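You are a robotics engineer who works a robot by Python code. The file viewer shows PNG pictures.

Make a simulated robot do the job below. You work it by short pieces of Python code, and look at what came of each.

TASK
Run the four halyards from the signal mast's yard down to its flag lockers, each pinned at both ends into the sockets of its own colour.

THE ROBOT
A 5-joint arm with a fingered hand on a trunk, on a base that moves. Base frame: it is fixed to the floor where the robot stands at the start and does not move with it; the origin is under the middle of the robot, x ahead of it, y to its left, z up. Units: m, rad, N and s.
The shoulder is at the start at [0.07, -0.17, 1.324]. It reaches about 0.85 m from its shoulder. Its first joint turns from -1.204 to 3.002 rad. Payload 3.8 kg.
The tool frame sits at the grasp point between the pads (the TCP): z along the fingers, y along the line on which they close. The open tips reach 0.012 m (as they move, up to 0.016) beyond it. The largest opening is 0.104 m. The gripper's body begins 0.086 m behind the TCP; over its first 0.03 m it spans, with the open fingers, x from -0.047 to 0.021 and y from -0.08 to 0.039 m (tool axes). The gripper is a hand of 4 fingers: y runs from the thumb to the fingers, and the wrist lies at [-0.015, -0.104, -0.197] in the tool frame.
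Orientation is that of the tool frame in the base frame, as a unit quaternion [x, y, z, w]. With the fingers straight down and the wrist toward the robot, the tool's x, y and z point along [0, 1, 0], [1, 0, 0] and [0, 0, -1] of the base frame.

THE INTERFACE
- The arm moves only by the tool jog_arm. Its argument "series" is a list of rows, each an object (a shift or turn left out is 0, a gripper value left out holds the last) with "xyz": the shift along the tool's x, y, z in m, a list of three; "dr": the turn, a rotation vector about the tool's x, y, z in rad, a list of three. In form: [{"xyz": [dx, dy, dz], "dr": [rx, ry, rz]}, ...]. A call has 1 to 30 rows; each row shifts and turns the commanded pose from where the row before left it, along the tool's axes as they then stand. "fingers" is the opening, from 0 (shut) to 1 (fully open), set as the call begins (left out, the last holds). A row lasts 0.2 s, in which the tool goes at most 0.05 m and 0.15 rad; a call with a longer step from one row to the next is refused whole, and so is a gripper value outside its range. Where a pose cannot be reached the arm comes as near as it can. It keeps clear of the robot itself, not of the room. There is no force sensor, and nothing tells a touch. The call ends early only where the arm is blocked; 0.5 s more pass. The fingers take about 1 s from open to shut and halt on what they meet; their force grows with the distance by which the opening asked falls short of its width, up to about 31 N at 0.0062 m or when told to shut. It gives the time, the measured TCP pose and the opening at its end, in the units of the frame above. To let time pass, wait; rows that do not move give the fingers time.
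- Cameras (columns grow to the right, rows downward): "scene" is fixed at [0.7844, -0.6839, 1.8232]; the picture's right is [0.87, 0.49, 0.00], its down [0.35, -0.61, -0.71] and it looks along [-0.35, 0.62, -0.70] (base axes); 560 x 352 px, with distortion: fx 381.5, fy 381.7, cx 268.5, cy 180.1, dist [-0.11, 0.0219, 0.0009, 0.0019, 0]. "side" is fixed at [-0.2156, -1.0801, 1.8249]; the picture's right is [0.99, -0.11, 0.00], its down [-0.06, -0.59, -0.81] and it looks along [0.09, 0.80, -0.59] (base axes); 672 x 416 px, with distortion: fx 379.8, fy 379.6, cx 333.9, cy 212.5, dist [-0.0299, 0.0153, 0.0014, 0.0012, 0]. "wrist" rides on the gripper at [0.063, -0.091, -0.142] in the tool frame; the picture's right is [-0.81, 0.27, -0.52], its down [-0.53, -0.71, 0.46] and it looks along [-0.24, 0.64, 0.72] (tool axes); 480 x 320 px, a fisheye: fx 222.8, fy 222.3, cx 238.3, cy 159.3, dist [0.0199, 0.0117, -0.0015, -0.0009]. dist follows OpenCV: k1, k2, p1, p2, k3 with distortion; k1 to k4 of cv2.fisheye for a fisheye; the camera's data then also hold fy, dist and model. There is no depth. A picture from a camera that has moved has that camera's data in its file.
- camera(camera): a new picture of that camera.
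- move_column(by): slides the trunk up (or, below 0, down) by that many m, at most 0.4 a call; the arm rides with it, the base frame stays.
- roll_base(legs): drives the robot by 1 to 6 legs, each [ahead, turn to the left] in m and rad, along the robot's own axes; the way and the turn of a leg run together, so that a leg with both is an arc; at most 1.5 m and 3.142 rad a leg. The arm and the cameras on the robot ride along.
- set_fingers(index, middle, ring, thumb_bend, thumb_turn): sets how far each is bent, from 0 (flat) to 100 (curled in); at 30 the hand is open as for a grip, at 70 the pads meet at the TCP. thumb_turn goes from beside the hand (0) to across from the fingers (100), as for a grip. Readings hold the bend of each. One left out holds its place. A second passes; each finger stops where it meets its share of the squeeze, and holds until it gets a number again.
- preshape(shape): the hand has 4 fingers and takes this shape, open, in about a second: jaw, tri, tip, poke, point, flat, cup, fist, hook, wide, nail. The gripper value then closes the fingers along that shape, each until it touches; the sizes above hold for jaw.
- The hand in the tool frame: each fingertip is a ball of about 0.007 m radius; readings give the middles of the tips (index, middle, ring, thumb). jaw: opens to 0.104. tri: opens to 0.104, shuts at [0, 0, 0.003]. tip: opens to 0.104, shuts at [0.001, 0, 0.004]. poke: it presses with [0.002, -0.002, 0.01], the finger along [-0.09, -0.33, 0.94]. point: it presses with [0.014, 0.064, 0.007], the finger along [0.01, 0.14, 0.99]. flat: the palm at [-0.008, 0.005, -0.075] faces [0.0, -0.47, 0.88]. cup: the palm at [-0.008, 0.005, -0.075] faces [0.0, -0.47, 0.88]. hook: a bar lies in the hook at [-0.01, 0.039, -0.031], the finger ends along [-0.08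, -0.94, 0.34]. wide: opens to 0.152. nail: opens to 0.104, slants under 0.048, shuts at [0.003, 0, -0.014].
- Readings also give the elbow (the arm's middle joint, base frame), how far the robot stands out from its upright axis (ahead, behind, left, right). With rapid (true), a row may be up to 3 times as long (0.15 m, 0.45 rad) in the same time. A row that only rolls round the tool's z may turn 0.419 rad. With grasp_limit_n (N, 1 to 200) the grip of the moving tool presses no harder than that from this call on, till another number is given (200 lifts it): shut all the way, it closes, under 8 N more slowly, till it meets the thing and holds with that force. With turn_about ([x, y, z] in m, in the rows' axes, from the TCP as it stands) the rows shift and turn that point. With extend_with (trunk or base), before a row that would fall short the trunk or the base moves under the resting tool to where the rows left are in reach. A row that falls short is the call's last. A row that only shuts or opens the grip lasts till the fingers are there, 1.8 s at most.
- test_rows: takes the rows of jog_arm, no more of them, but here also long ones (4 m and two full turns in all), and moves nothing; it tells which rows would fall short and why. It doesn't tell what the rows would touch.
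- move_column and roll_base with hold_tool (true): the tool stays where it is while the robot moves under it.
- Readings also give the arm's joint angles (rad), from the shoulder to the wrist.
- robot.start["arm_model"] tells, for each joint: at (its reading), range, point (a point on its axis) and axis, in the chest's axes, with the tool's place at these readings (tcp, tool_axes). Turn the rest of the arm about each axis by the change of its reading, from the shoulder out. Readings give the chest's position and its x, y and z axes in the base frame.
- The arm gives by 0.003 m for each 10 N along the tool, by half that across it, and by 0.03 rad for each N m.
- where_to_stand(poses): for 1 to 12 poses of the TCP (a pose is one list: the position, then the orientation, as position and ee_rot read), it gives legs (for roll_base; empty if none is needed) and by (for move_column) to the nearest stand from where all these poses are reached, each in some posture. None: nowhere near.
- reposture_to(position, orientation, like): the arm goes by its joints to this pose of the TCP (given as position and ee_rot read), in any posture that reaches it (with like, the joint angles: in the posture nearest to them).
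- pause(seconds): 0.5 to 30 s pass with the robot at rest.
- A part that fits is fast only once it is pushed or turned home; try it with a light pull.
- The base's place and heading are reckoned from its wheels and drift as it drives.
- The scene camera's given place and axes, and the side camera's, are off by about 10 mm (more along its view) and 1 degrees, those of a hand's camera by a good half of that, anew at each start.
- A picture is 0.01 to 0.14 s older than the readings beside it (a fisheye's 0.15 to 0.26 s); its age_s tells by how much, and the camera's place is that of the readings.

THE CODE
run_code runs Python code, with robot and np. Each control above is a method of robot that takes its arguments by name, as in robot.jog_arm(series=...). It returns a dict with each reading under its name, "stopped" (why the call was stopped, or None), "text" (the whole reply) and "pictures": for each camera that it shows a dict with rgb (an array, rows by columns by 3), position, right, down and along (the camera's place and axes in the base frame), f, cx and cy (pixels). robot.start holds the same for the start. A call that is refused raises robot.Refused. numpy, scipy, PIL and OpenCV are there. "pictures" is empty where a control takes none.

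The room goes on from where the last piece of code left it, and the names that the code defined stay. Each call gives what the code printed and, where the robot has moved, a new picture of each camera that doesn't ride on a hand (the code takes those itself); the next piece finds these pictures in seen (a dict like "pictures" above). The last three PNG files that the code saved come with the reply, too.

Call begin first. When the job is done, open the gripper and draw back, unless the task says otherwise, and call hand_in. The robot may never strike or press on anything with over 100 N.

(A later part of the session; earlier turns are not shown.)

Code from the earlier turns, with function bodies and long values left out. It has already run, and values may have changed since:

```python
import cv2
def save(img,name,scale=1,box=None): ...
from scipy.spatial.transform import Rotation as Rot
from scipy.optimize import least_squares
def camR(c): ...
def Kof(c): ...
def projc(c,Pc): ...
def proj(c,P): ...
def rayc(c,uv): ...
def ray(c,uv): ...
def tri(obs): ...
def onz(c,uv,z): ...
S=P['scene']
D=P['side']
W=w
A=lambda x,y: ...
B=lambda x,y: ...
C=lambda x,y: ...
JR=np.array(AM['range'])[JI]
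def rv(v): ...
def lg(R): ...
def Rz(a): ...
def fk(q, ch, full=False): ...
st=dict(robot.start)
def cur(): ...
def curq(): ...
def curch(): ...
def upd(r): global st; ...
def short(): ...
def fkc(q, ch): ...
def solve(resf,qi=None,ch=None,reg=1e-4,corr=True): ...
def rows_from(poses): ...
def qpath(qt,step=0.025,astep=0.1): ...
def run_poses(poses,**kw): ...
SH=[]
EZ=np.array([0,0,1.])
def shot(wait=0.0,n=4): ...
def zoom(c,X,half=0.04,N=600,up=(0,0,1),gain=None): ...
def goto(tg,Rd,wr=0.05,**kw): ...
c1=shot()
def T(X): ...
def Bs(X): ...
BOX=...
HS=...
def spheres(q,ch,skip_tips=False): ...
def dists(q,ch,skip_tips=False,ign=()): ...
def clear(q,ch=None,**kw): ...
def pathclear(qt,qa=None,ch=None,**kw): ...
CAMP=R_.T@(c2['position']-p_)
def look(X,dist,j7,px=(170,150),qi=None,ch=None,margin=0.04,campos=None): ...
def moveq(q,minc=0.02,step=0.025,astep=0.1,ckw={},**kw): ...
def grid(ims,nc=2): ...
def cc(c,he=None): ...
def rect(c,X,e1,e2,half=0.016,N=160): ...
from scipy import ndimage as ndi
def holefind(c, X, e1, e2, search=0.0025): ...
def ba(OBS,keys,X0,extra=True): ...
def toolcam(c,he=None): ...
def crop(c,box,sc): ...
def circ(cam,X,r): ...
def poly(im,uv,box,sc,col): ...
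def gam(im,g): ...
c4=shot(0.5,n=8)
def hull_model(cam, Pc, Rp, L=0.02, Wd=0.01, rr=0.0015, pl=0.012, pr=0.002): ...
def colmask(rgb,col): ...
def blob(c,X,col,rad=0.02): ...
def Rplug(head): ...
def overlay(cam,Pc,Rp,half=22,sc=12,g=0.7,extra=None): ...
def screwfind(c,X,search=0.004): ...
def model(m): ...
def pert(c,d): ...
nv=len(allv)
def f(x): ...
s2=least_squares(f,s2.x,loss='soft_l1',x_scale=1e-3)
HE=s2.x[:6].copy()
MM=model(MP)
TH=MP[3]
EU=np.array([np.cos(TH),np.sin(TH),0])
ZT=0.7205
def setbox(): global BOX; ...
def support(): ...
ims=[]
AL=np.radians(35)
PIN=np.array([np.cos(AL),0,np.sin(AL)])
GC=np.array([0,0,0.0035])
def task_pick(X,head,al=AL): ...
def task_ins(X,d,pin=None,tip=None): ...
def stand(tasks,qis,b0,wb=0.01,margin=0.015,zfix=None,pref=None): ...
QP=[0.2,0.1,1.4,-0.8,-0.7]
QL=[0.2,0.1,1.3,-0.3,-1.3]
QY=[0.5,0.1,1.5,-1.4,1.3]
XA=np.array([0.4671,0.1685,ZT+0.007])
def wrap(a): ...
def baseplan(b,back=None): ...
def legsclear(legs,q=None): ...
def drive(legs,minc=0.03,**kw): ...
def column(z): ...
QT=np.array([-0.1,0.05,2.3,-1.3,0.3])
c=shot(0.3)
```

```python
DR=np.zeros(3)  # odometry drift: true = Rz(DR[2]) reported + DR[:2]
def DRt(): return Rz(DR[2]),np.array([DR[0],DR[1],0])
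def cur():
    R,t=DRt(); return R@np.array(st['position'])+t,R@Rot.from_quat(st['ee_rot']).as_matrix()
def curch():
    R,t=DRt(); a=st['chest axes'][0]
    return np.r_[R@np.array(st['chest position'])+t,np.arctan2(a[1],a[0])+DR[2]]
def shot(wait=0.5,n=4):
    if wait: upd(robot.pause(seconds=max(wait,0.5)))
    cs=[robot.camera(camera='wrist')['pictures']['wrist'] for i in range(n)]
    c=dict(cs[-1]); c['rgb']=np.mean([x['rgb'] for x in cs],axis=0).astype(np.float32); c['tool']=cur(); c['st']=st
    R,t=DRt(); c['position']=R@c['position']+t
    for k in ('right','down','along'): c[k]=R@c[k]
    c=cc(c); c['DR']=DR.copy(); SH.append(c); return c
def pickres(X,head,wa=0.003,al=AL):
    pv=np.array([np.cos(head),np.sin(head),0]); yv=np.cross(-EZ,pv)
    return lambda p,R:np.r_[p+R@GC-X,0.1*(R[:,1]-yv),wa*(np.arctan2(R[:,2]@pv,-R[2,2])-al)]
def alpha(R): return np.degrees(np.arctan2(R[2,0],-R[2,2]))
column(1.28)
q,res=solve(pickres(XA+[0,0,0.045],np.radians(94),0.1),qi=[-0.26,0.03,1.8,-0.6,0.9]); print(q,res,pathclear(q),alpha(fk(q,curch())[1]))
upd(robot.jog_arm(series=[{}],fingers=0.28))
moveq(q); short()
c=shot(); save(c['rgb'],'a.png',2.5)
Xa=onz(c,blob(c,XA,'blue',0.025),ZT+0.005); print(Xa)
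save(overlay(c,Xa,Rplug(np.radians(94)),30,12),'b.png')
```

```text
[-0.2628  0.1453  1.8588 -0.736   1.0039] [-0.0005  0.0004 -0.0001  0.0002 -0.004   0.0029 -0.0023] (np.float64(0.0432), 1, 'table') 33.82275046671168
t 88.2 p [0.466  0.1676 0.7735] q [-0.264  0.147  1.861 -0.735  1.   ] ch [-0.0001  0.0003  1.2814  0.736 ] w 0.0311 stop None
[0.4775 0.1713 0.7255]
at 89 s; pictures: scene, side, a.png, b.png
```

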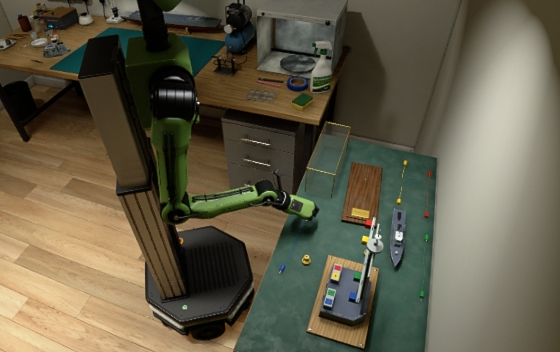

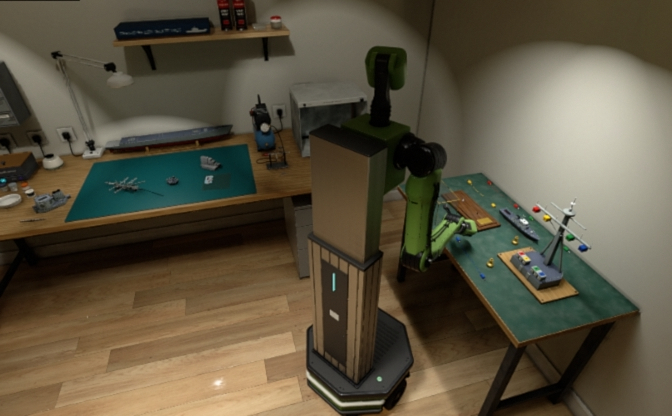

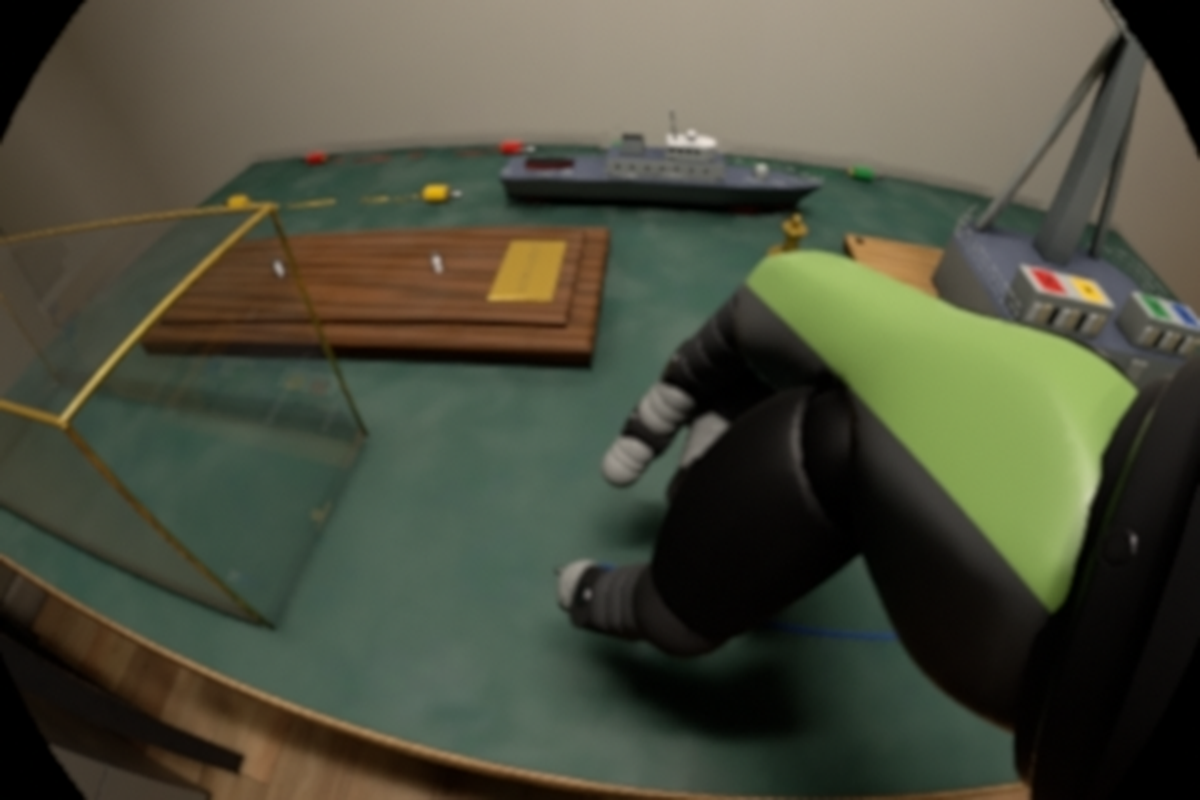

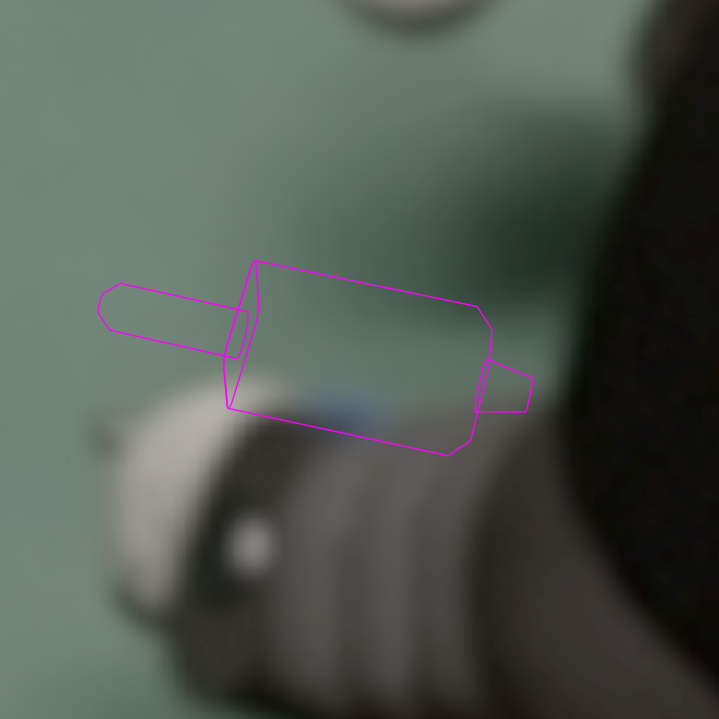

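```python
def softsil(cam,Pc,Rp,xx,yy,blur=0.9):
    h=hull_model(cam,Pc,Rp)[0].astype(float)
    e=h[1:]-h[:-1]; n=np.c_[e[:,1],-e[:,0]]; n/=np.linalg.norm(n,axis=1)[:,None]+1e-9
    cen=h[:-1].mean(0); n*=np.sign(((h[:-1]-cen)*n).sum(1))[:,None]
    d=((xx[...,None]-h[:-1,0])*n[:,0]+(yy[...,None]-h[:-1,1])*n[:,1]).max(-1)
    return ndi.gaussian_filter(np.clip(0.5-d,0,1),blur)
def chroma(rgb,col):
    r,g,b=[np.asarray(rgb,np.float32)[...,i] for i in range(3)]
    return {'blue':b-(r+g)/2,'red':r-(g+b)/2,'green':g-(r+b)/2,'yellow':(r+g)/2-b}[col]
def fitplug(c,col,posef,x0,prior=None,half=None,mask=None):
    uv=proj(c,posef(x0)[0])[0]; half=half or int(0.02/np.linalg.norm(posef(x0)[0]-c['position'])*230)
    x_=np.arange(max(0,int(uv[0])-half),min(480,int(uv[0])+half)); y_=np.arange(max(0,int(uv[1])-half),min(320,int(uv[1])+half)); xx,yy=np.meshgrid(x_,y_)
    rgb=c['rgb'][yy,xx]; g=chroma(rgb,col); lum=rgb.sum(-1)
    m0=softsil(c,*posef(x0),xx,yy); core=m0>0.9
    # local foreground level: brightest chroma nearby
    bg=np.median(g[(m0<0.01)]); fg=np.percentile(g[core],30)
    t=np.clip((g-bg)/(fg-bg),0,1)
    w=np.ones_like(t) if mask is None else mask[yy,xx]
    def f(x):
        r=((softsil(c,*posef(x),xx,yy)-t)*w).ravel()
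        return r if prior is None else np.r_[r,prior(x)]
    s=least_squares(f,x0,diff_step=None,jac=lambda x:np.array([(f(x+dx)-f(x-dx))/(2*dx.sum()) for dx in np.diag(STEP[:len(x)] if len(x)!=3 else [1e-4,1e-4,0.01])]).T,loss='soft_l1',f_scale=0.3,max_nfev=30)
    return s.x
STEP=[1e-4,1e-4,1e-4,0.01,0.01,0.02]
def ontable(c,col,X,head,z=None):
    z=ZT+0.005 if z is None else z
    X=onz(c,blob(c,X,col,0.022),z)
    pf=lambda x:(np.array([x[0],x[1],z]),Rplug(x[2]))
    x=fitplug(c,col,pf,np.r_[X[:2],head]); x=fitplug(c,col,pf,x)
    return pf(x)[0],x[2]
def viewdir(R): 
    d=R@(CAMP+HE[3:]-GC); return d/np.linalg.norm(d)
vd=viewdir(cur()[1]); print(vd)
q,res=solve(pickres(XA+0.04*vd,np.radians(94),0.02)); print(q,res,pathclear(q),alpha(fk(q,curch())[1]))
moveq(q); short()
c=shot()
Xa,ha=ontable(c,'blue',XA,np.radians(94)); print(Xa,np.degrees(ha))
save(overlay(c,Xa,Rplug(ha),40,10),'b.png')
```

```text
[-0.4919 -0.167   0.8545]
[-0.293   0.1268  1.8856 -0.7816  0.9419] [-0.0001  0.0001 -0.      0.     -0.0005  0.0004 -0.0016] (np.float64(0.0344), 0, 'table') 30.626763258627772
t 89.3 p [0.4463 0.1599 0.7644] q [-0.29   0.126  1.885 -0.789  0.948] ch [0.0003 0.0006 1.2821 0.736 ] w 0.0311 stop None
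[0.4655 0.1663 0.7255] 93.4067263390682
at 90 s; pictures: scene, side, b.png
```

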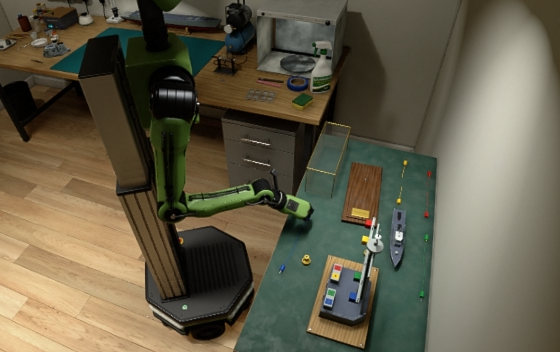

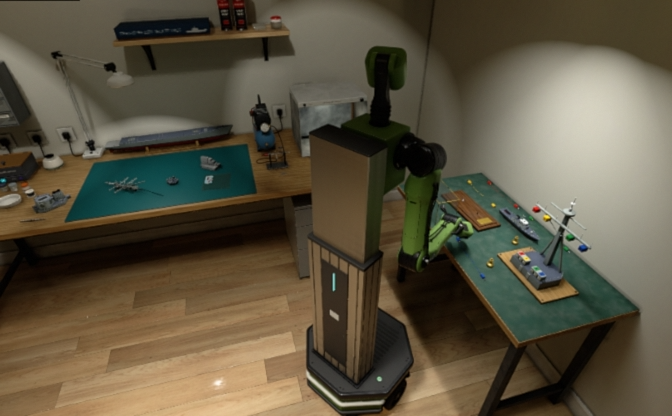

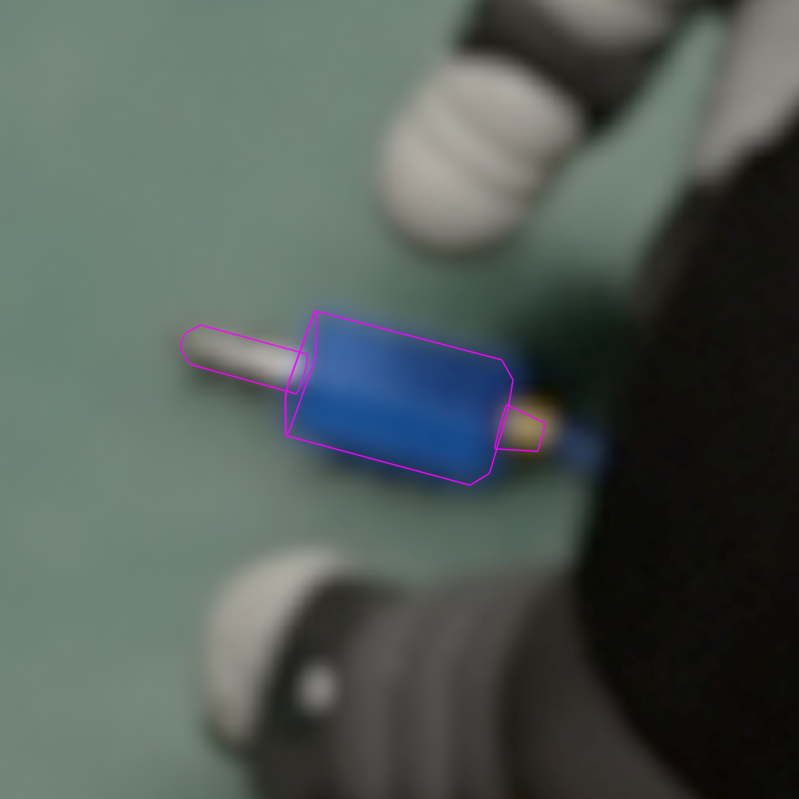

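```python
def line(resfs,**kw):
    q=curq(); ch=curch(); poses=[]
    for rf in resfs:
        q,res=solve(rf,qi=q); poses.append(fkc(q,ch))
        if np.abs(res[:3]).max()>0.002: raise Exception(f'cannot reach {res} {q}')
    r=run_poses(poses,**kw); return poses[-1]
def gc():
    p,R=cur(); return p+R@GC
def tipsw():
    p,R=cur(); return p+np.array(st['fingertips'])[[0,3]]@R.T
def pickline(X,head,step=0.008,**kw):
    a=gc(); n=max(1,int(np.ceil(np.linalg.norm(X-a)/step)))
    return line([pickres(a+(X-a)*s,head) for s in np.linspace(0,1,n+1)[1:]],**kw)
G=np.r_[Xa[:2],0.7400]
pickline(G,ha); short(); print(tipsw(),alpha(cur()[1]))
c=shot(); Xa2,ha2=ontable(c,'blue',Xa,ha); print(Xa2,np.degrees(ha2))
save(overlay(c,Xa2,Rplug(ha2),40,10),'a.png')
```

```text
t 91.0 p [0.4644 0.1644 0.7421] q [-0.232  0.134  1.763 -0.726  0.941] ch [0.0005 0.0005 1.2807 0.736 ] w 0.0311 stop None
[[0.4859 0.1678 0.7381]
 [0.4404 0.1648 0.7395]] 30.093139434171928
[0.4658 0.1654 0.7255] 94.18186760249652
at 92 s; pictures: scene, side, a.png
```

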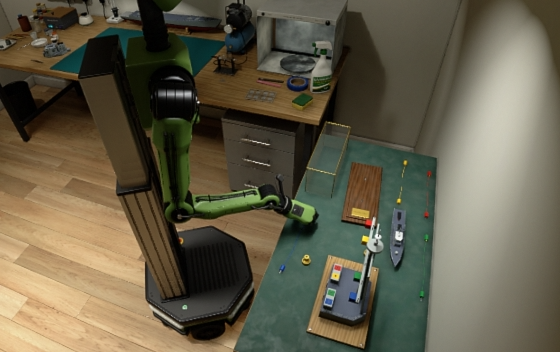

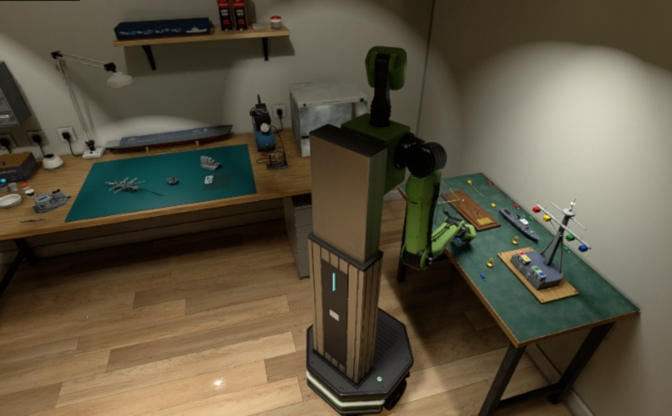

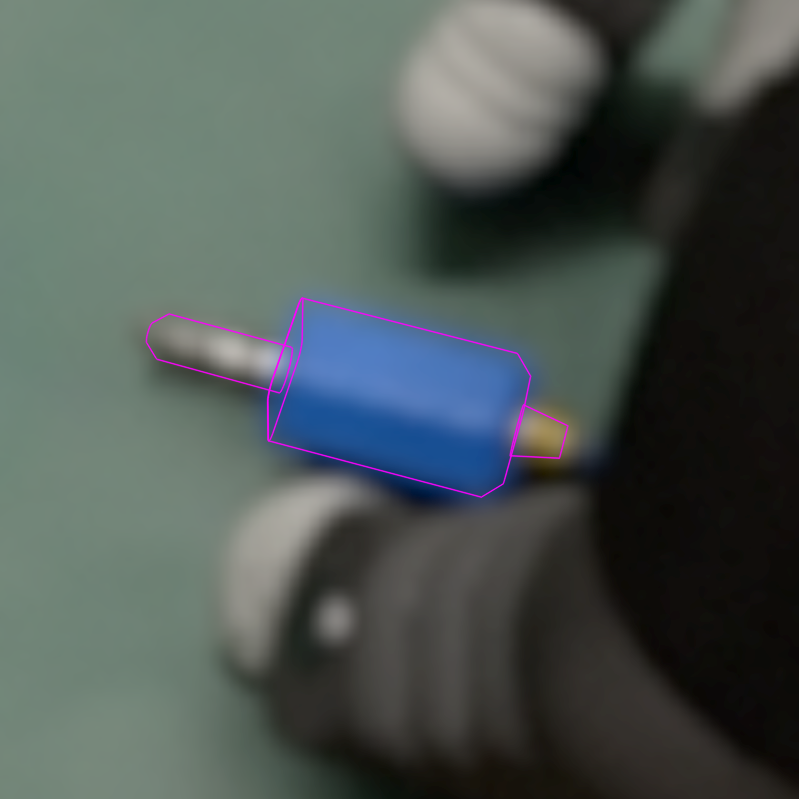

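```python
def nudge(d,n=1,**kw):
    p,R=cur(); d=np.array(d,float)
    return upd(robot.jog_arm(series=[{'xyz':(R.T@d/n).tolist()}]*n,**kw))
nudge([0.0012,-0.0005,-0.005],2)
z0=cur()[0][2]
for i in range(9):
    nudge([0,0,-0.001]); tw=tipsw()
    print(i,cur()[0],round(z0-0.001*(i+1),4),tw[:,2],st['fingertips'][0],st['fingertips'][3],curq(),round(curch()[2],4),st['stopped'])
    if cur()[0][2]-(z0-0.001*(i+1))>0.0016: break
c=shot(); save(overlay(c,Xa2,Rplug(ha2),40,10),'a.png')
```

```text
0 [0.4658 0.1622 0.7364] 0.7375 [0.7324 0.7338] [-0.0002, 0.0217, 0.0046] [0.0003, -0.0239, 0.0031] [-0.23   0.134  1.738 -0.705  0.942] 1.2807 None
1 [0.4658 0.1628 0.734 ] 0.7365 [0.73   0.7314] [-0.0002, 0.0217, 0.0046] [0.0003, -0.0239, 0.0031] [-0.23   0.134  1.733 -0.7    0.942] 1.2807 None
2 [0.466  0.1636 0.7348] 0.7355 [0.7308 0.7322] [-0.0002, 0.0217, 0.0046] [0.0003, -0.0239, 0.0031] [-0.229  0.134  1.73  -0.696  0.942] 1.2807 None
3 [0.4674 0.1633 0.734 ] 0.7345 [0.7301 0.7313] [-0.0002, 0.0217, 0.0046] [0.0003, -0.0239, 0.0031] [-0.229  0.134  1.724 -0.691  0.942] 1.2807 None
4 [0.4676 0.1634 0.7337] 0.7335 [0.7298 0.731 ] [-0.0002, 0.0217, 0.0046] [0.0003, -0.0239, 0.0031] [-0.229  0.134  1.723 -0.689  0.941] 1.2807 None
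5 [0.4653 0.1639 0.7338] 0.7325 [0.7298 0.7309] [-0.0002, 0.0217, 0.0046] [-0.0006, -0.0223, 0.0029] [-0.227  0.131  1.723 -0.691  0.939] 1.2807 None
6 [0.4655 0.1638 0.7335] 0.7315 [0.7295 0.7306] [-0.0002, 0.0217, 0.0046] [-0.0006, -0.0223, 0.0029] [-0.225  0.129  1.721 -0.691  0.937] 1.2815 None
at 97 s; pictures: scene, side, a.png
```

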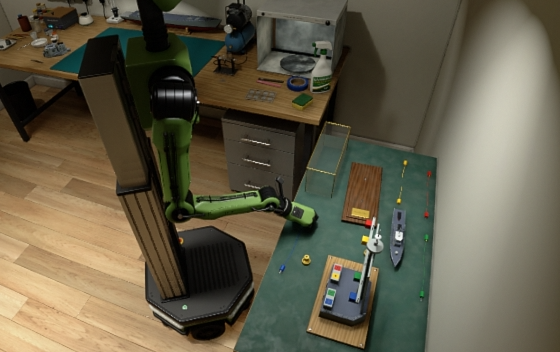

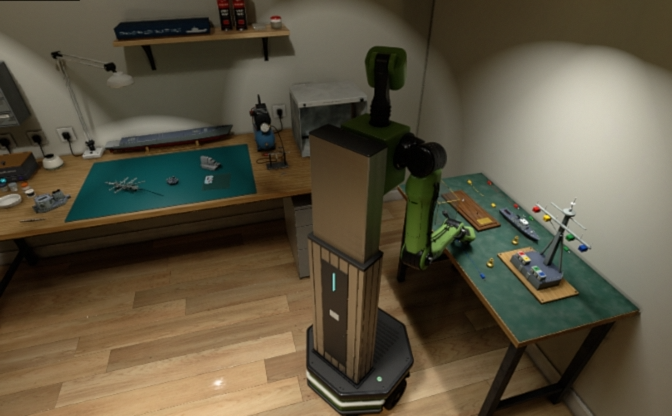

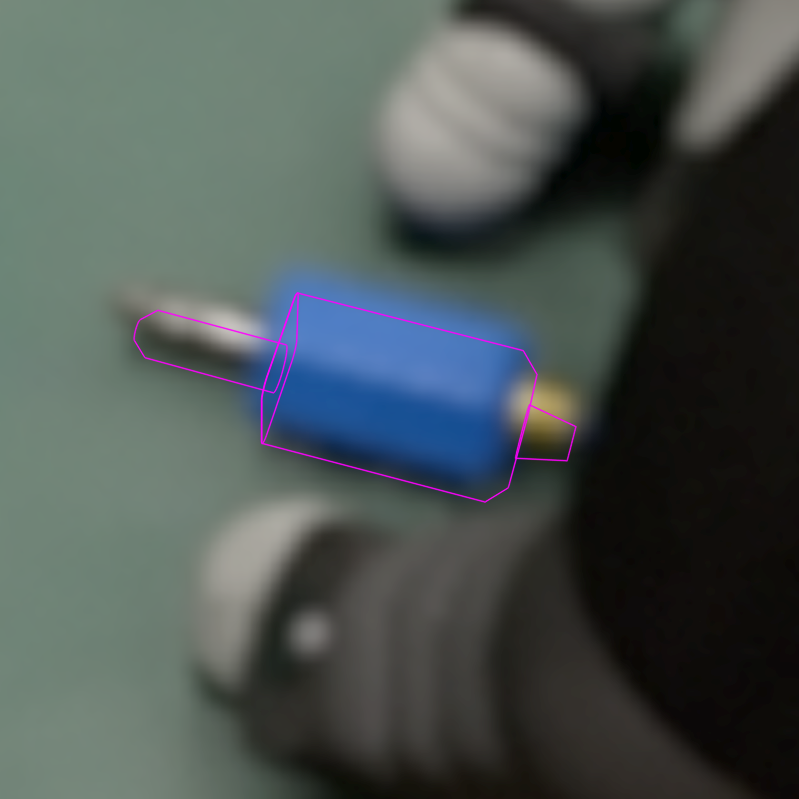

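```python
ctouch=c
nudge([0,0,0.004]); short(); print(tipsw())
D_=s2.x[23:].reshape(nv,6)
c4c=pert(cc(c4),D_[12]); Xp=s2.x[20:23]
im,uv=zoom(c4c,Xp,0.025,1000,gain=0.6)
for i in range(0,1000,100):
    cv2.line(im,(i,0),(i,1000),(255,255,255),1); cv2.line(im,(0,i),(1000,i),(255,255,255),1)
save(im[250:750],'a.png')
d=Xp-c4c['position']; print(np.linalg.norm(d),np.degrees(np.arcsin(d[2]/np.linalg.norm(d))),np.degrees(np.arctan2(d[1],d[0])))
```

```text
t 97.5 p [0.4657 0.1626 0.7345] q [-0.23   0.134  1.731 -0.698  0.942] ch [-0.0009  0.      1.2813  0.7361] w 0.0316 stop None
[[0.4873 0.166  0.7305]
 [0.4415 0.1623 0.7316]]
0.10012397998228505 -54.09443851860641 2.1312650393758323
at 97 s; pictures: scene, side, a.png
```

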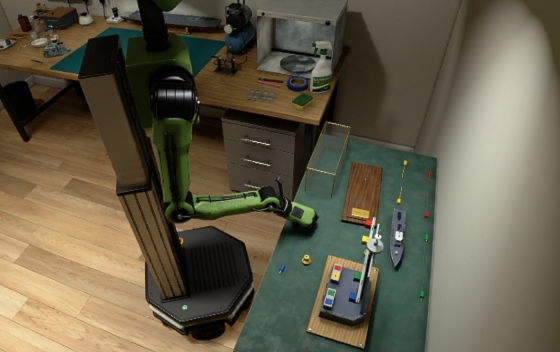

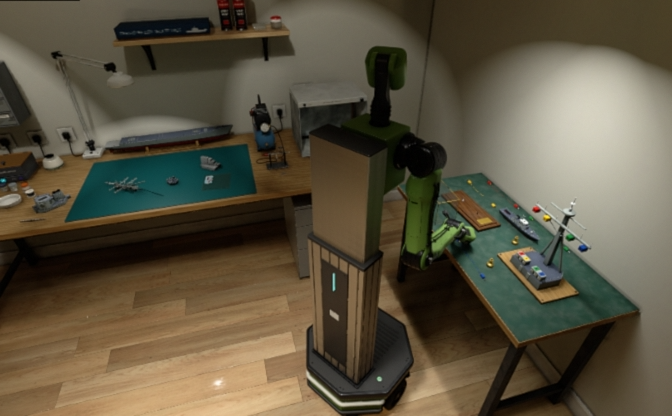

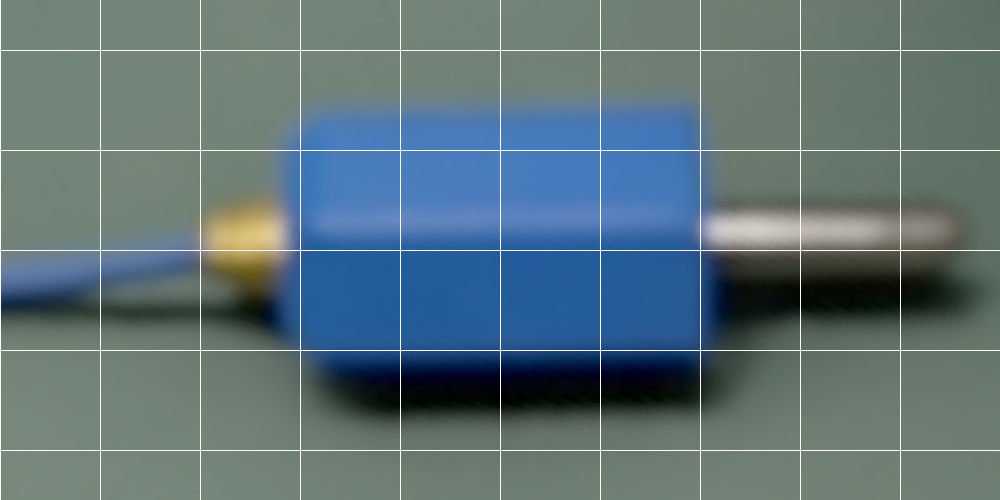

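```python
ZT=0.7225; BOX['table'][1][2]=ZT
hull_model.__defaults__=(0.021,0.0102,0.0013,0.0124,0.002)
YT=np.array([0,1,0.025]);YT/=np.linalg.norm(YT)
def pickres(X,head,wa=0.003,al=np.radians(36)):
    pv=np.array([np.cos(head),np.sin(head),0]); yv=np.cross(-EZ,pv)
    return lambda p,R:np.r_[p+R@GC-X,0.1*(R@YT-yv),wa*(np.arctan2(R[:,2]@pv,-R[2,2])-al)]
pickline(gc()+[0,0,0.05],ha,0.015)
drive([[0,0.09]])
Xa=np.r_[Xa2[:2],ZT+0.005]; ha=np.radians(94)
pickline(Xa+0.035*vd,ha,0.015); short(); print(alpha(cur()[1]))
c=shot(); Xa,ha=ontable(c,'blue',Xa,ha); print(Xa,np.degrees(ha))
i1=overlay(c,Xa,Rplug(ha),35,10)
pickline(np.r_[Xa[:2],ZT+0.016],ha); short(); print(tipsw(),alpha(cur()[1]))
c=shot(); Xa2,ha2=ontable(c,'blue',Xa,ha); print(Xa2,np.degrees(ha2))
save(np.hstack([i1,overlay(c,Xa2,Rplug(ha2),35,10)]),'a.png')
```

```text
legs [[0.0, 0.09]] (np.float64(0.0527), 1, 'table') [-0.0009  0.0002  1.2814  0.826 ]
t 99.8 p [0.4501 0.206  0.7844] q [-0.255  0.157  1.909 -0.826  0.974] ch [-0.0008 -0.0001  1.2814  0.8278] w 0.0306 stop None
Traceback (most recent call last):
  File "code29", line 11, in <module>
    pickline(Xa+0.035*vd,ha,0.015); short(); print(alpha(cur()[1]))
    ~~~~~~~~^^^^^^^^^^^^^^^^^^^^^^
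  File "code26", line 14, in pickline
    return line([pickres(a+(X-a)*s,head) for s in np.linspace(0,1,n+1)[1:]],**kw)
  File "code26", line 7, in line
    r=run_poses(poses,**kw); return poses[-1]
  File "code4", line 37, in run_poses
    r=upd(robot.jog_arm(series=rows_from(poses[:30]),**kw)); poses=poses[30:]
          ~~~~~~~~~~~~~^^^^^^^^^^^^^^^^^^^^^^^^^^^^^^^^^^^
Refused: row 1 steps farther than a row can; nothing moved
at 100 s; pictures: scene, side
```

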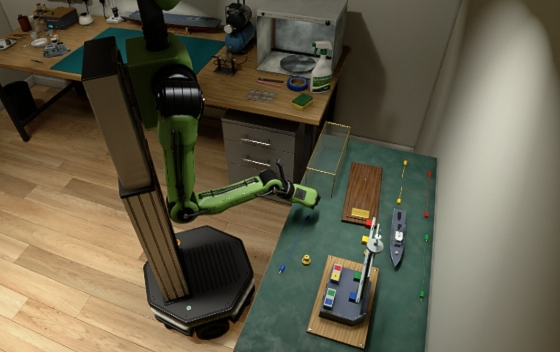

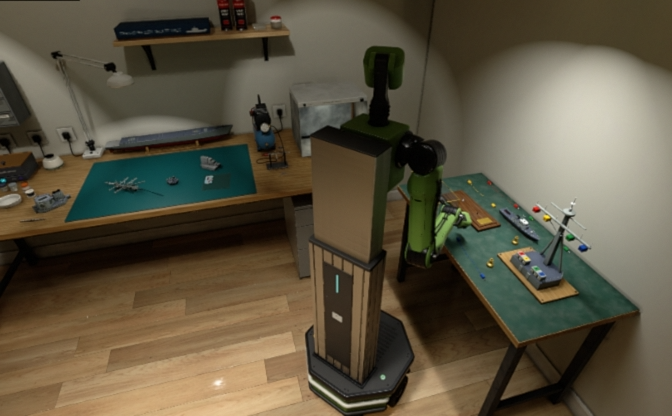

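```python
def line(resfs,**kw):
    q=curq(); ch=curch(); poses=[]; last=fkc(q,ch)
    for rf in resfs:
        qn,res=solve(rf,qi=q)
        if np.abs(res[:3]).max()>0.002: raise Exception(f'cannot reach {res} {qn}')
        pn=fkc(qn,ch); n=int(np.ceil(max(np.linalg.norm(pn[0]-last[0])/0.04,np.linalg.norm(lg(last[1].T@pn[1]))/0.1,0.01)))
        for s_ in np.linspace(0,1,n+1)[1:]: poses.append(fkc(q+(qn-q)*s_,ch))
        q=qn; last=pn
    r=run_poses(poses,**kw)
    e=poses[-1][0]-cur()[0]
    if np.linalg.norm(e)>0.004: print('  line off',e)
    return poses[-1]
q,res=solve(pickres(Xa+0.035*vd,ha)); print(q,res,alpha(fk(q,curch())[1]))
pickline(Xa+0.035*vd,ha,0.015); short(); print(alpha(cur()[1]))
c=shot(); Xa,ha=ontable(c,'blue',Xa,ha); print(Xa,np.degrees(ha))
save(overlay(c,Xa,Rplug(ha),35,10),'a.png')
```

```text
[-0.4011  0.2671  1.8411 -0.5308  1.2328] [ 0.     -0.      0.     -0.      0.     -0.      0.0002] 39.355705172256734
t 101.2 p [0.4483 0.1557 0.7598] q [-0.401  0.267  1.843 -0.529  1.232] ch [-0.0008 -0.0003  1.2814  0.8271] w 0.0306 stop None
39.42948103771213
[0.4657 0.1656 0.7275] 91.96283526560924
at 102 s; pictures: scene, side, a.png
```

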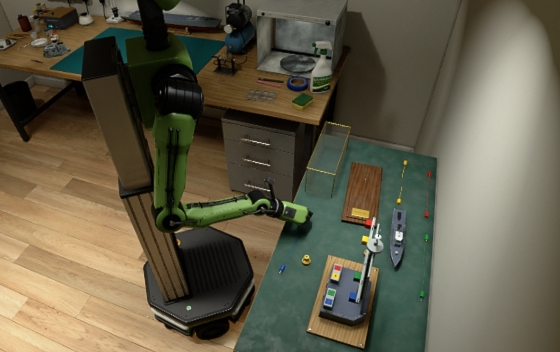

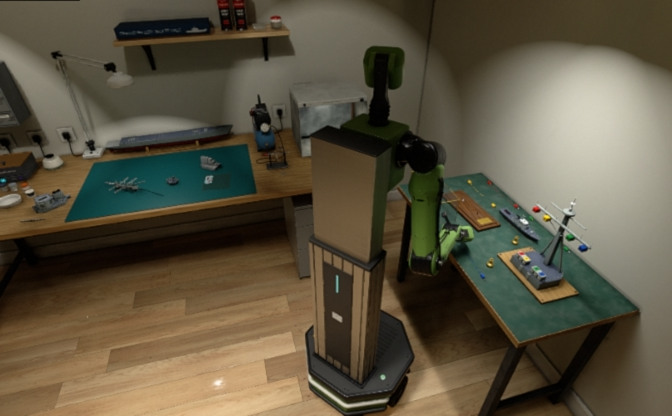

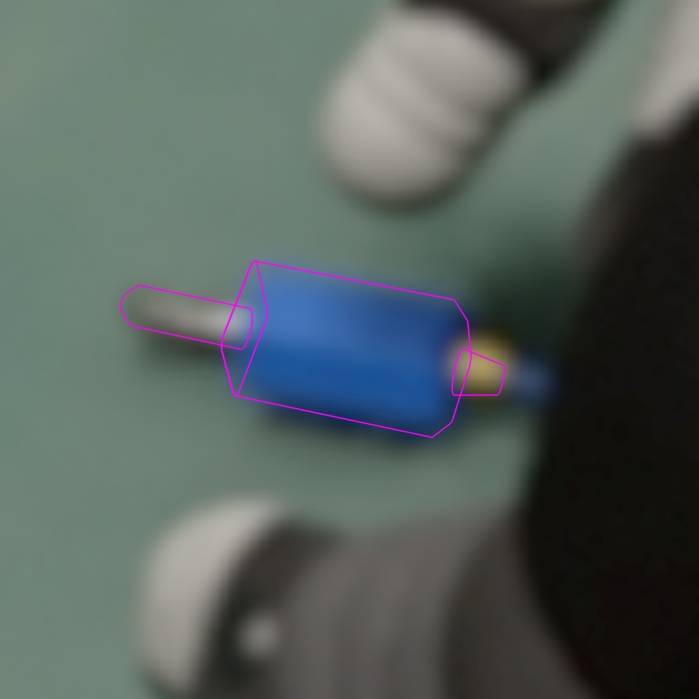

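```python
ha=np.radians(94.3)
pv=np.array([np.cos(ha),np.sin(ha),0])
pickline(np.r_[Xa[:2],ZT+0.022]-0.001*pv,ha)
pickline(np.r_[Xa[:2],ZT+0.0115]-0.001*pv,ha,0.004); short(); print(tipsw(),alpha(cur()[1]))
c=shot(); Xa2,ha2=ontable(c,'blue',Xa,ha); print(Xa2,np.degrees(ha2))
p,R=cur(); print('rel',Rplug(ha).T@(Xa2-tipsw().mean(0)))
save(overlay(c,Xa2,Rplug(ha2),35,10),'a.png')
```

```text
t 103.6 p [0.4676 0.1609 0.7373] q [-0.321  0.253  1.737 -0.552  1.162] ch [-0.0008  0.0002  1.2814  0.8271] w 0.0306 stop None
[[0.4892 0.1646 0.7339]
 [0.4443 0.1625 0.7348]] 35.299220293549425
[0.4661 0.1659 0.7275] 94.3150557737143
rel [ 0.0023  0.0006 -0.0069]
at 104 s; pictures: scene, side, a.png
```

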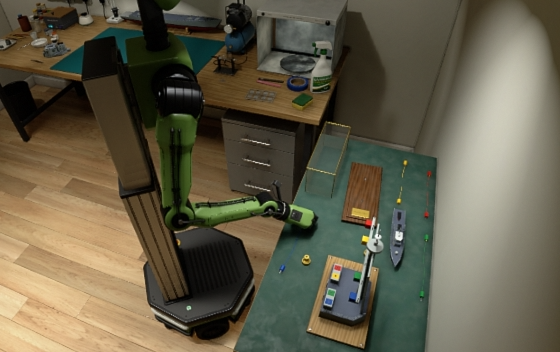

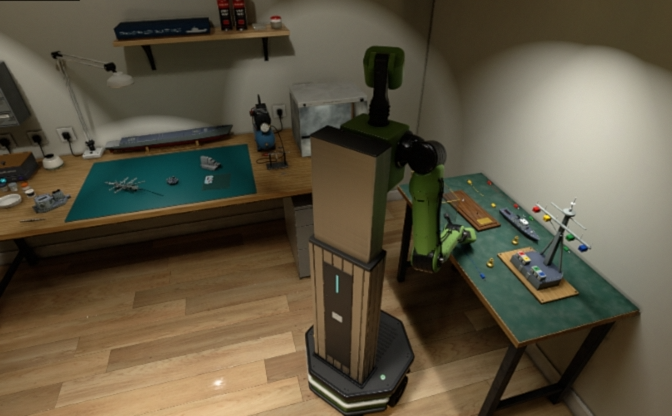

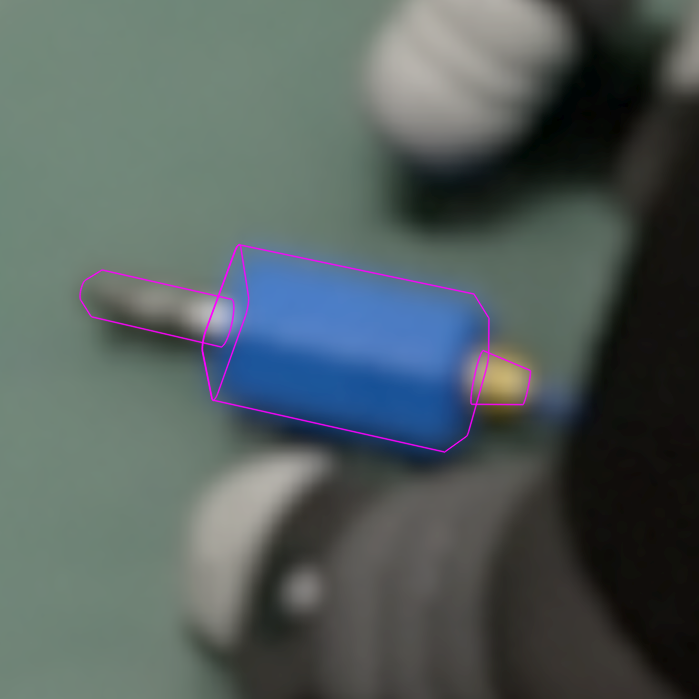

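```python
nudge(0.0008*pv+[-0.0005,0,-0.003]); print(tipsw(),curq())
nudge([0,0,-0.0015]); print(tipsw(),curq())
upd(robot.jog_arm(series=[{}],fingers=0.0,grasp_limit_n=8)); print(st['width'],st['fingertips'],st['bend'],tipsw())
ca=shot()
upd(robot.jog_arm(series=[{}]*2,fingers=0.0,grasp_limit_n=25)); print(st['width'],st['fingertips'],tipsw())
cb=shot()
nudge([0,0,0.024],3); print(st['width'],st['fingertips'],tipsw())
cd=shot()
HB=(200,155,290,245)
save(np.hstack([gam(crop(x,HB,5),0.7) for x in (ca,cb,cd)]),'a.png')
```

```text
[[0.4878 0.167  0.7311]
 [0.4429 0.1646 0.732 ]] [-0.316  0.246  1.726 -0.546  1.157]
[[0.4876 0.1675 0.7296]
 [0.4427 0.1652 0.7305]] [-0.316  0.246  1.721 -0.541  1.155]
0.0077 [[0.0006, 0.0114, 0.0035], [-0.0093, -0.0046, -0.0504], [-0.025, -0.0069, -0.059], [0.0009, -0.0117, 0.0028]] [67.0, 95.0, 97.0, 68.0, 100.0] [[0.4773 0.1666 0.7302]
 [0.4542 0.165  0.7305]]
0.0065 [[0.0007, 0.0101, 0.0045], [-0.0087, -0.0039, -0.0529], [-0.0248, -0.0058, -0.0611], [0.0009, -0.0117, 0.0028]] [[0.4759 0.1671 0.7295]
 [0.4542 0.1649 0.7306]]
0.0 [[0.0012, 0.0072, 0.0042], [-0.0094, -0.0038, -0.0478], [-0.025, -0.007, -0.056], [-0.0004, -0.0057, 0.0029]] [[0.4724 0.1668 0.7528]
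 [0.4597 0.164  0.7527]]
at 110 s; pictures: scene, side, a.png
```

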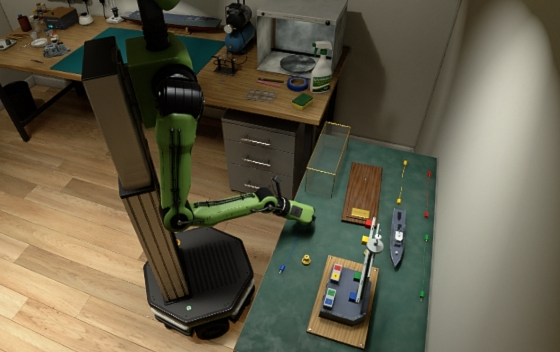

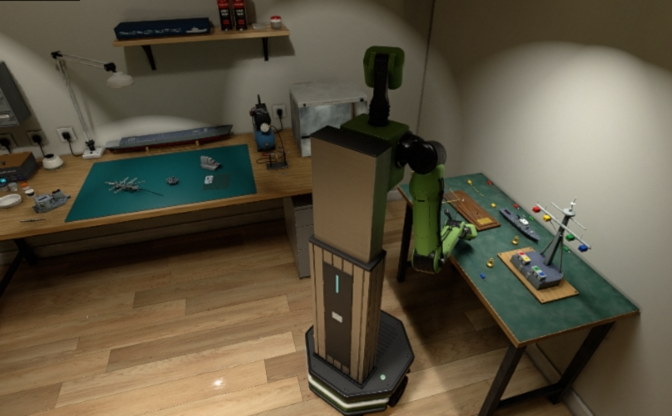

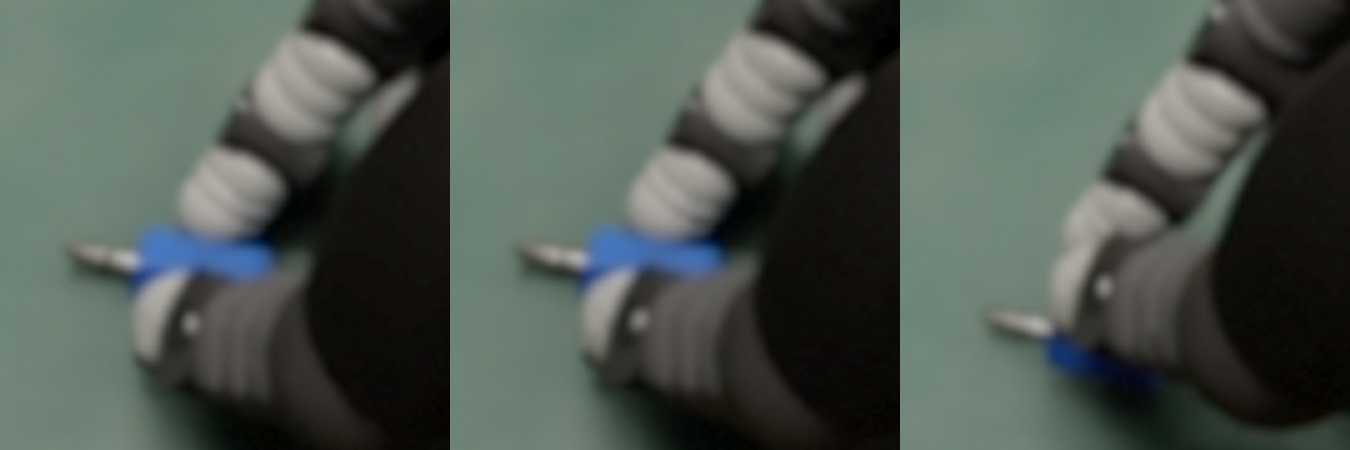

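```python
TC=toolcam(W)
def ony(uv,y=0.0):
    d=ray(TC,uv); return TC['position']+d*(y-TC['position'][1])/d[1]
for c_,px in ((ca,[(72,249),(137,264)]),):
    p,R=c_['tool']; mid=np.array(c_['st']['fingertips'])[[0,3]].mean(0)
    for x,y in px:
        X=ony((200+x/5,155+y/5),mid[1]); print(X,Rplug(ha).T@R@(X-mid))
nudge([0,0,0.04],2)
upd(robot.preshape(shape='nail'))
ims=[]
for fo in (0.35,0.2,0.1,0.0):
    upd(robot.jog_arm(series=[{}],fingers=fo,grasp_limit_n=8)); print(fo,st['width'],st['fingertips'],st['bend'])
    c=shot(); im=gam(crop(c,(200,130,320,280),5),0.6)
    for ft in st['fingertips']: poly(im,circ(TC,np.array(ft),0.007),(200,130),5,(0,255,0))
    ims.append(im)
save(grid(ims),'a.png')
```

```text
[ 0.0158 -0.0001  0.0204] [ 0.0222 -0.0004 -0.0054]
[ 0.0066 -0.0001  0.0138] [ 0.011  -0.0002 -0.0052]
0.35 0.0369 [[0.002, 0.0258, -0.0132], [-0.009, -0.0033, -0.0459], [-0.0249, -0.0066, -0.0553], [0.0025, -0.0266, -0.0149]] [66.0, 93.0, 95.0, 45.0, 100.0]
0.2 0.0212 [[0.0024, 0.0175, -0.0149], [-0.0081, -0.004, -0.0464], [-0.0251, -0.007, -0.0557], [0.0013, -0.018, -0.0147]] [72.0, 93.0, 95.0, 50.0, 100.0]
0.1 0.0104 [[0.0027, 0.0115, -0.014], [-0.0089, -0.0035, -0.0485], [-0.0247, -0.0071, -0.0566], [0.0027, -0.0124, -0.0158]] [74.0, 94.0, 96.0, 50.0, 100.0]
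0.0 0.0001 [[0.0044, 0.0038, -0.0143], [-0.0087, -0.0036, -0.0491], [-0.0246, -0.0065, -0.0572], [0.0033, -0.0072, -0.0148]] [76.0, 94.0, 96.0, 51.0, 100.0]
at 120 s; pictures: scene, side, a.png
```

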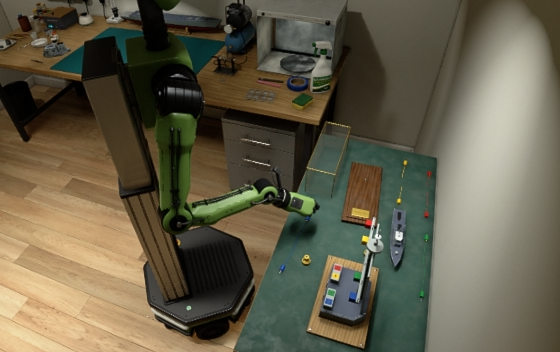

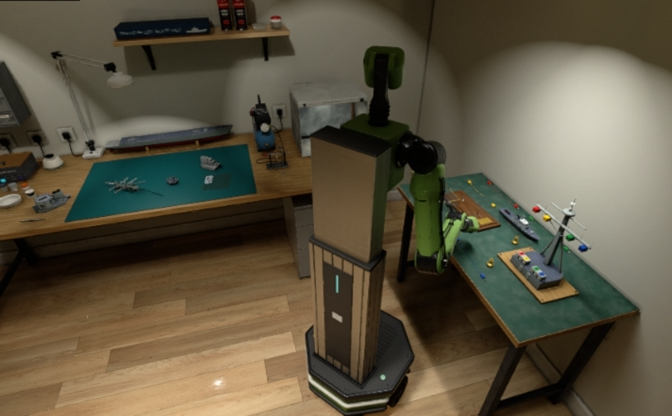

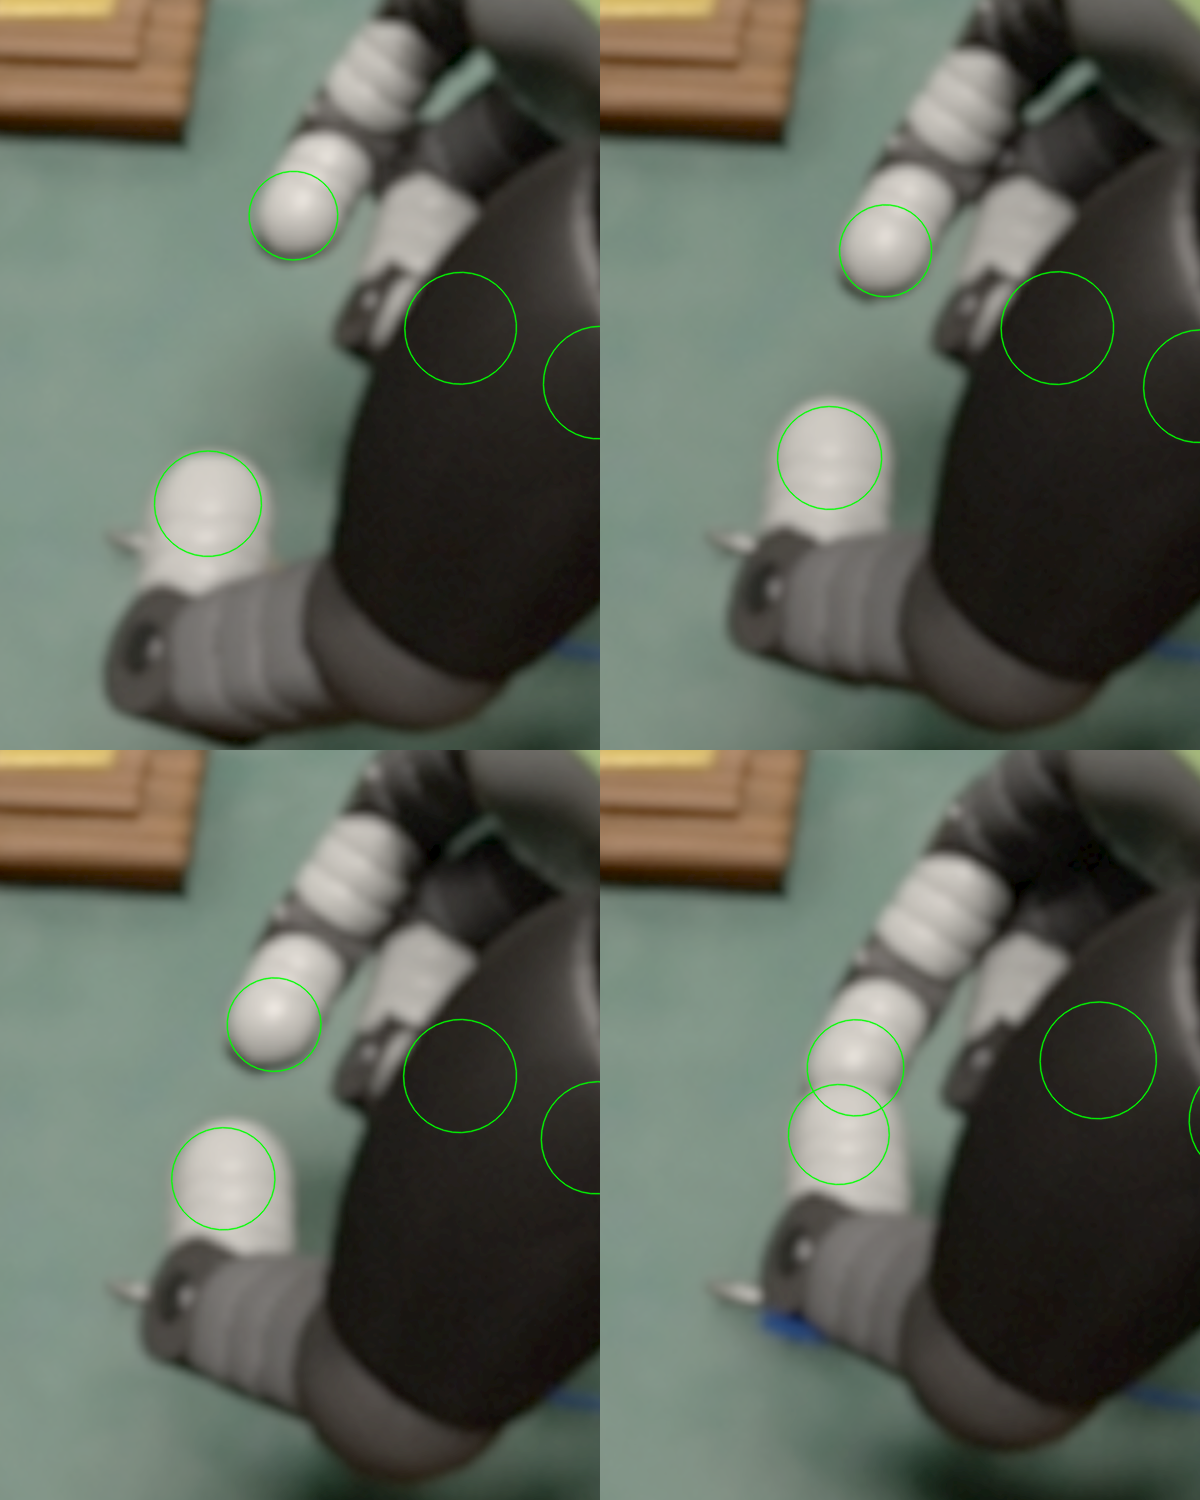

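```python
ZT=0.7203; BOX['table'][1][2]=ZT
GC=np.array([0.0024,0,-0.0148]); YT=np.array([0,1,0.0])
HS=np.array([[0.0024,0.012,-0.0148,.007],[0.0024,-0.012,-0.0148,.007],[0.003,0.026,-0.016,.008],[0.005,0.036,-0.035,.011],[0.002,-0.036,-0.016,.009],[0.005,0.025,-0.06,.015],[-0.01,0.018,-0.029,.010],[-0.029,0.018,-0.032,.010],[-0.033,0.015,-0.062,.015],
[-0.012,0,-0.09,.036],[-0.012,-0.03,-0.12,.038],[0,-0.042,-0.045,.014],[0,-0.04,-0.07,.02],[-0.015,-0.065,-0.145,.045],[-0.015,-0.104,-0.197,.055],[0.062,-0.083,-0.138,.024],[0.06,-0.095,-0.16,.024]])
def stand(tasks,qis,b0,wb=0.01,margin=0.015,zfix=None,pref=None,hm=0.0):
    n=len(tasks)
    def f(x):
        b=x[:3]; r=[wb*(b-b0)*[1,1,0.3]]
        tb=T([b[0],b[1],0]); r.append([5*max(tb[0]-0.30,0),5*max(tb[1]-0.30,0),5*max(-0.45-tb[1],0),5*max(0.42-np.hypot(tb[0]-0.48,tb[1]+0.40),0),5*max(0.42-np.hypot(tb[0]-0.48,tb[1]-0.53),0)])
        for i,t in enumerate(tasks):
            q=x[3+6*i:8+6*i]; ch=np.array([b[0],b[1],x[8+6*i],b[2]])
            r.append(3*t(*fk(q,ch))); sd,_=dists(q,ch); r.append(2*np.minimum(sd.min(1)[8:]-margin,0)); r.append(hm*np.minimum(sd.min(1)[2:8]-0.001,0))
            r.append([0.05*min(q[1]-0.05,0),0.05*min(q[2]-0.8,0),0.05*max(q[2]-2.15,0),0.05*max(abs(q[3])-1.6,0),0.003*(q[1]-0.1),0.01*(x[8+6*i]-(x[8] if zfix is None else zfix))])
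            if pref: r.append(pref(i,q,ch))
        return np.concatenate(r)
    x0=np.r_[b0,np.concatenate([np.r_[np.clip(q,JR[:,0]+.06,JR[:,1]-.06),1.32] for q in qis])]
    lo=np.r_[-2,-2,-4,np.tile(np.r_[JR[:,0]+.05,1.05],n)]; hi=np.r_[2,2,4,np.tile(np.r_[JR[:,1]-.05,1.47],n)]
    s=least_squares(f,x0,bounds=(lo,hi),max_nfev=150)
    b=s.x[:3]; out=[]
    print('base',b,'table',T([b[0],b[1],0])[:2],np.degrees(b[2]-TH).round(1))
    for i,t in enumerate(tasks):
        q=s.x[3+6*i:8+6*i]; ch=np.array([b[0],b[1],s.x[8+6*i],b[2]]); out.append((q,ch))
        sd,ks=dists(q,ch); sd=sd[8:]; ii,jj=np.unravel_index(sd.argmin(),sd.shape)
        print('  q',q,'z',ch[2].round(3),'res',np.abs(t(*fk(q,ch))).max().round(4),'body clear',sd.min().round(3),ii+8,ks[jj])
    return b,out
Xa=np.r_[Xa2[:2],ZT+0.005]
b,o=stand([task_pick(Xa+[0,0,0.003],ha,np.radians(14))],[[0,0.1,1.6,-0.8,0.4]],curch()[[0,1,3]])
print(baseplan(b))
```

```text
base [-0.0508  0.0167  0.7542] table [-0.0473  0.0249] 33.7
  q [ 0.0312  0.2794  2.1503 -1.5497  0.8443] z 1.093 res 0.0 body clear 0.023 11 table
[[0, -1.1486428148630545], [-0.05256449166370453, 0], [0, 1.0756971663232004]]
at 120 s; pictures: none, as the robot has not moved
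```

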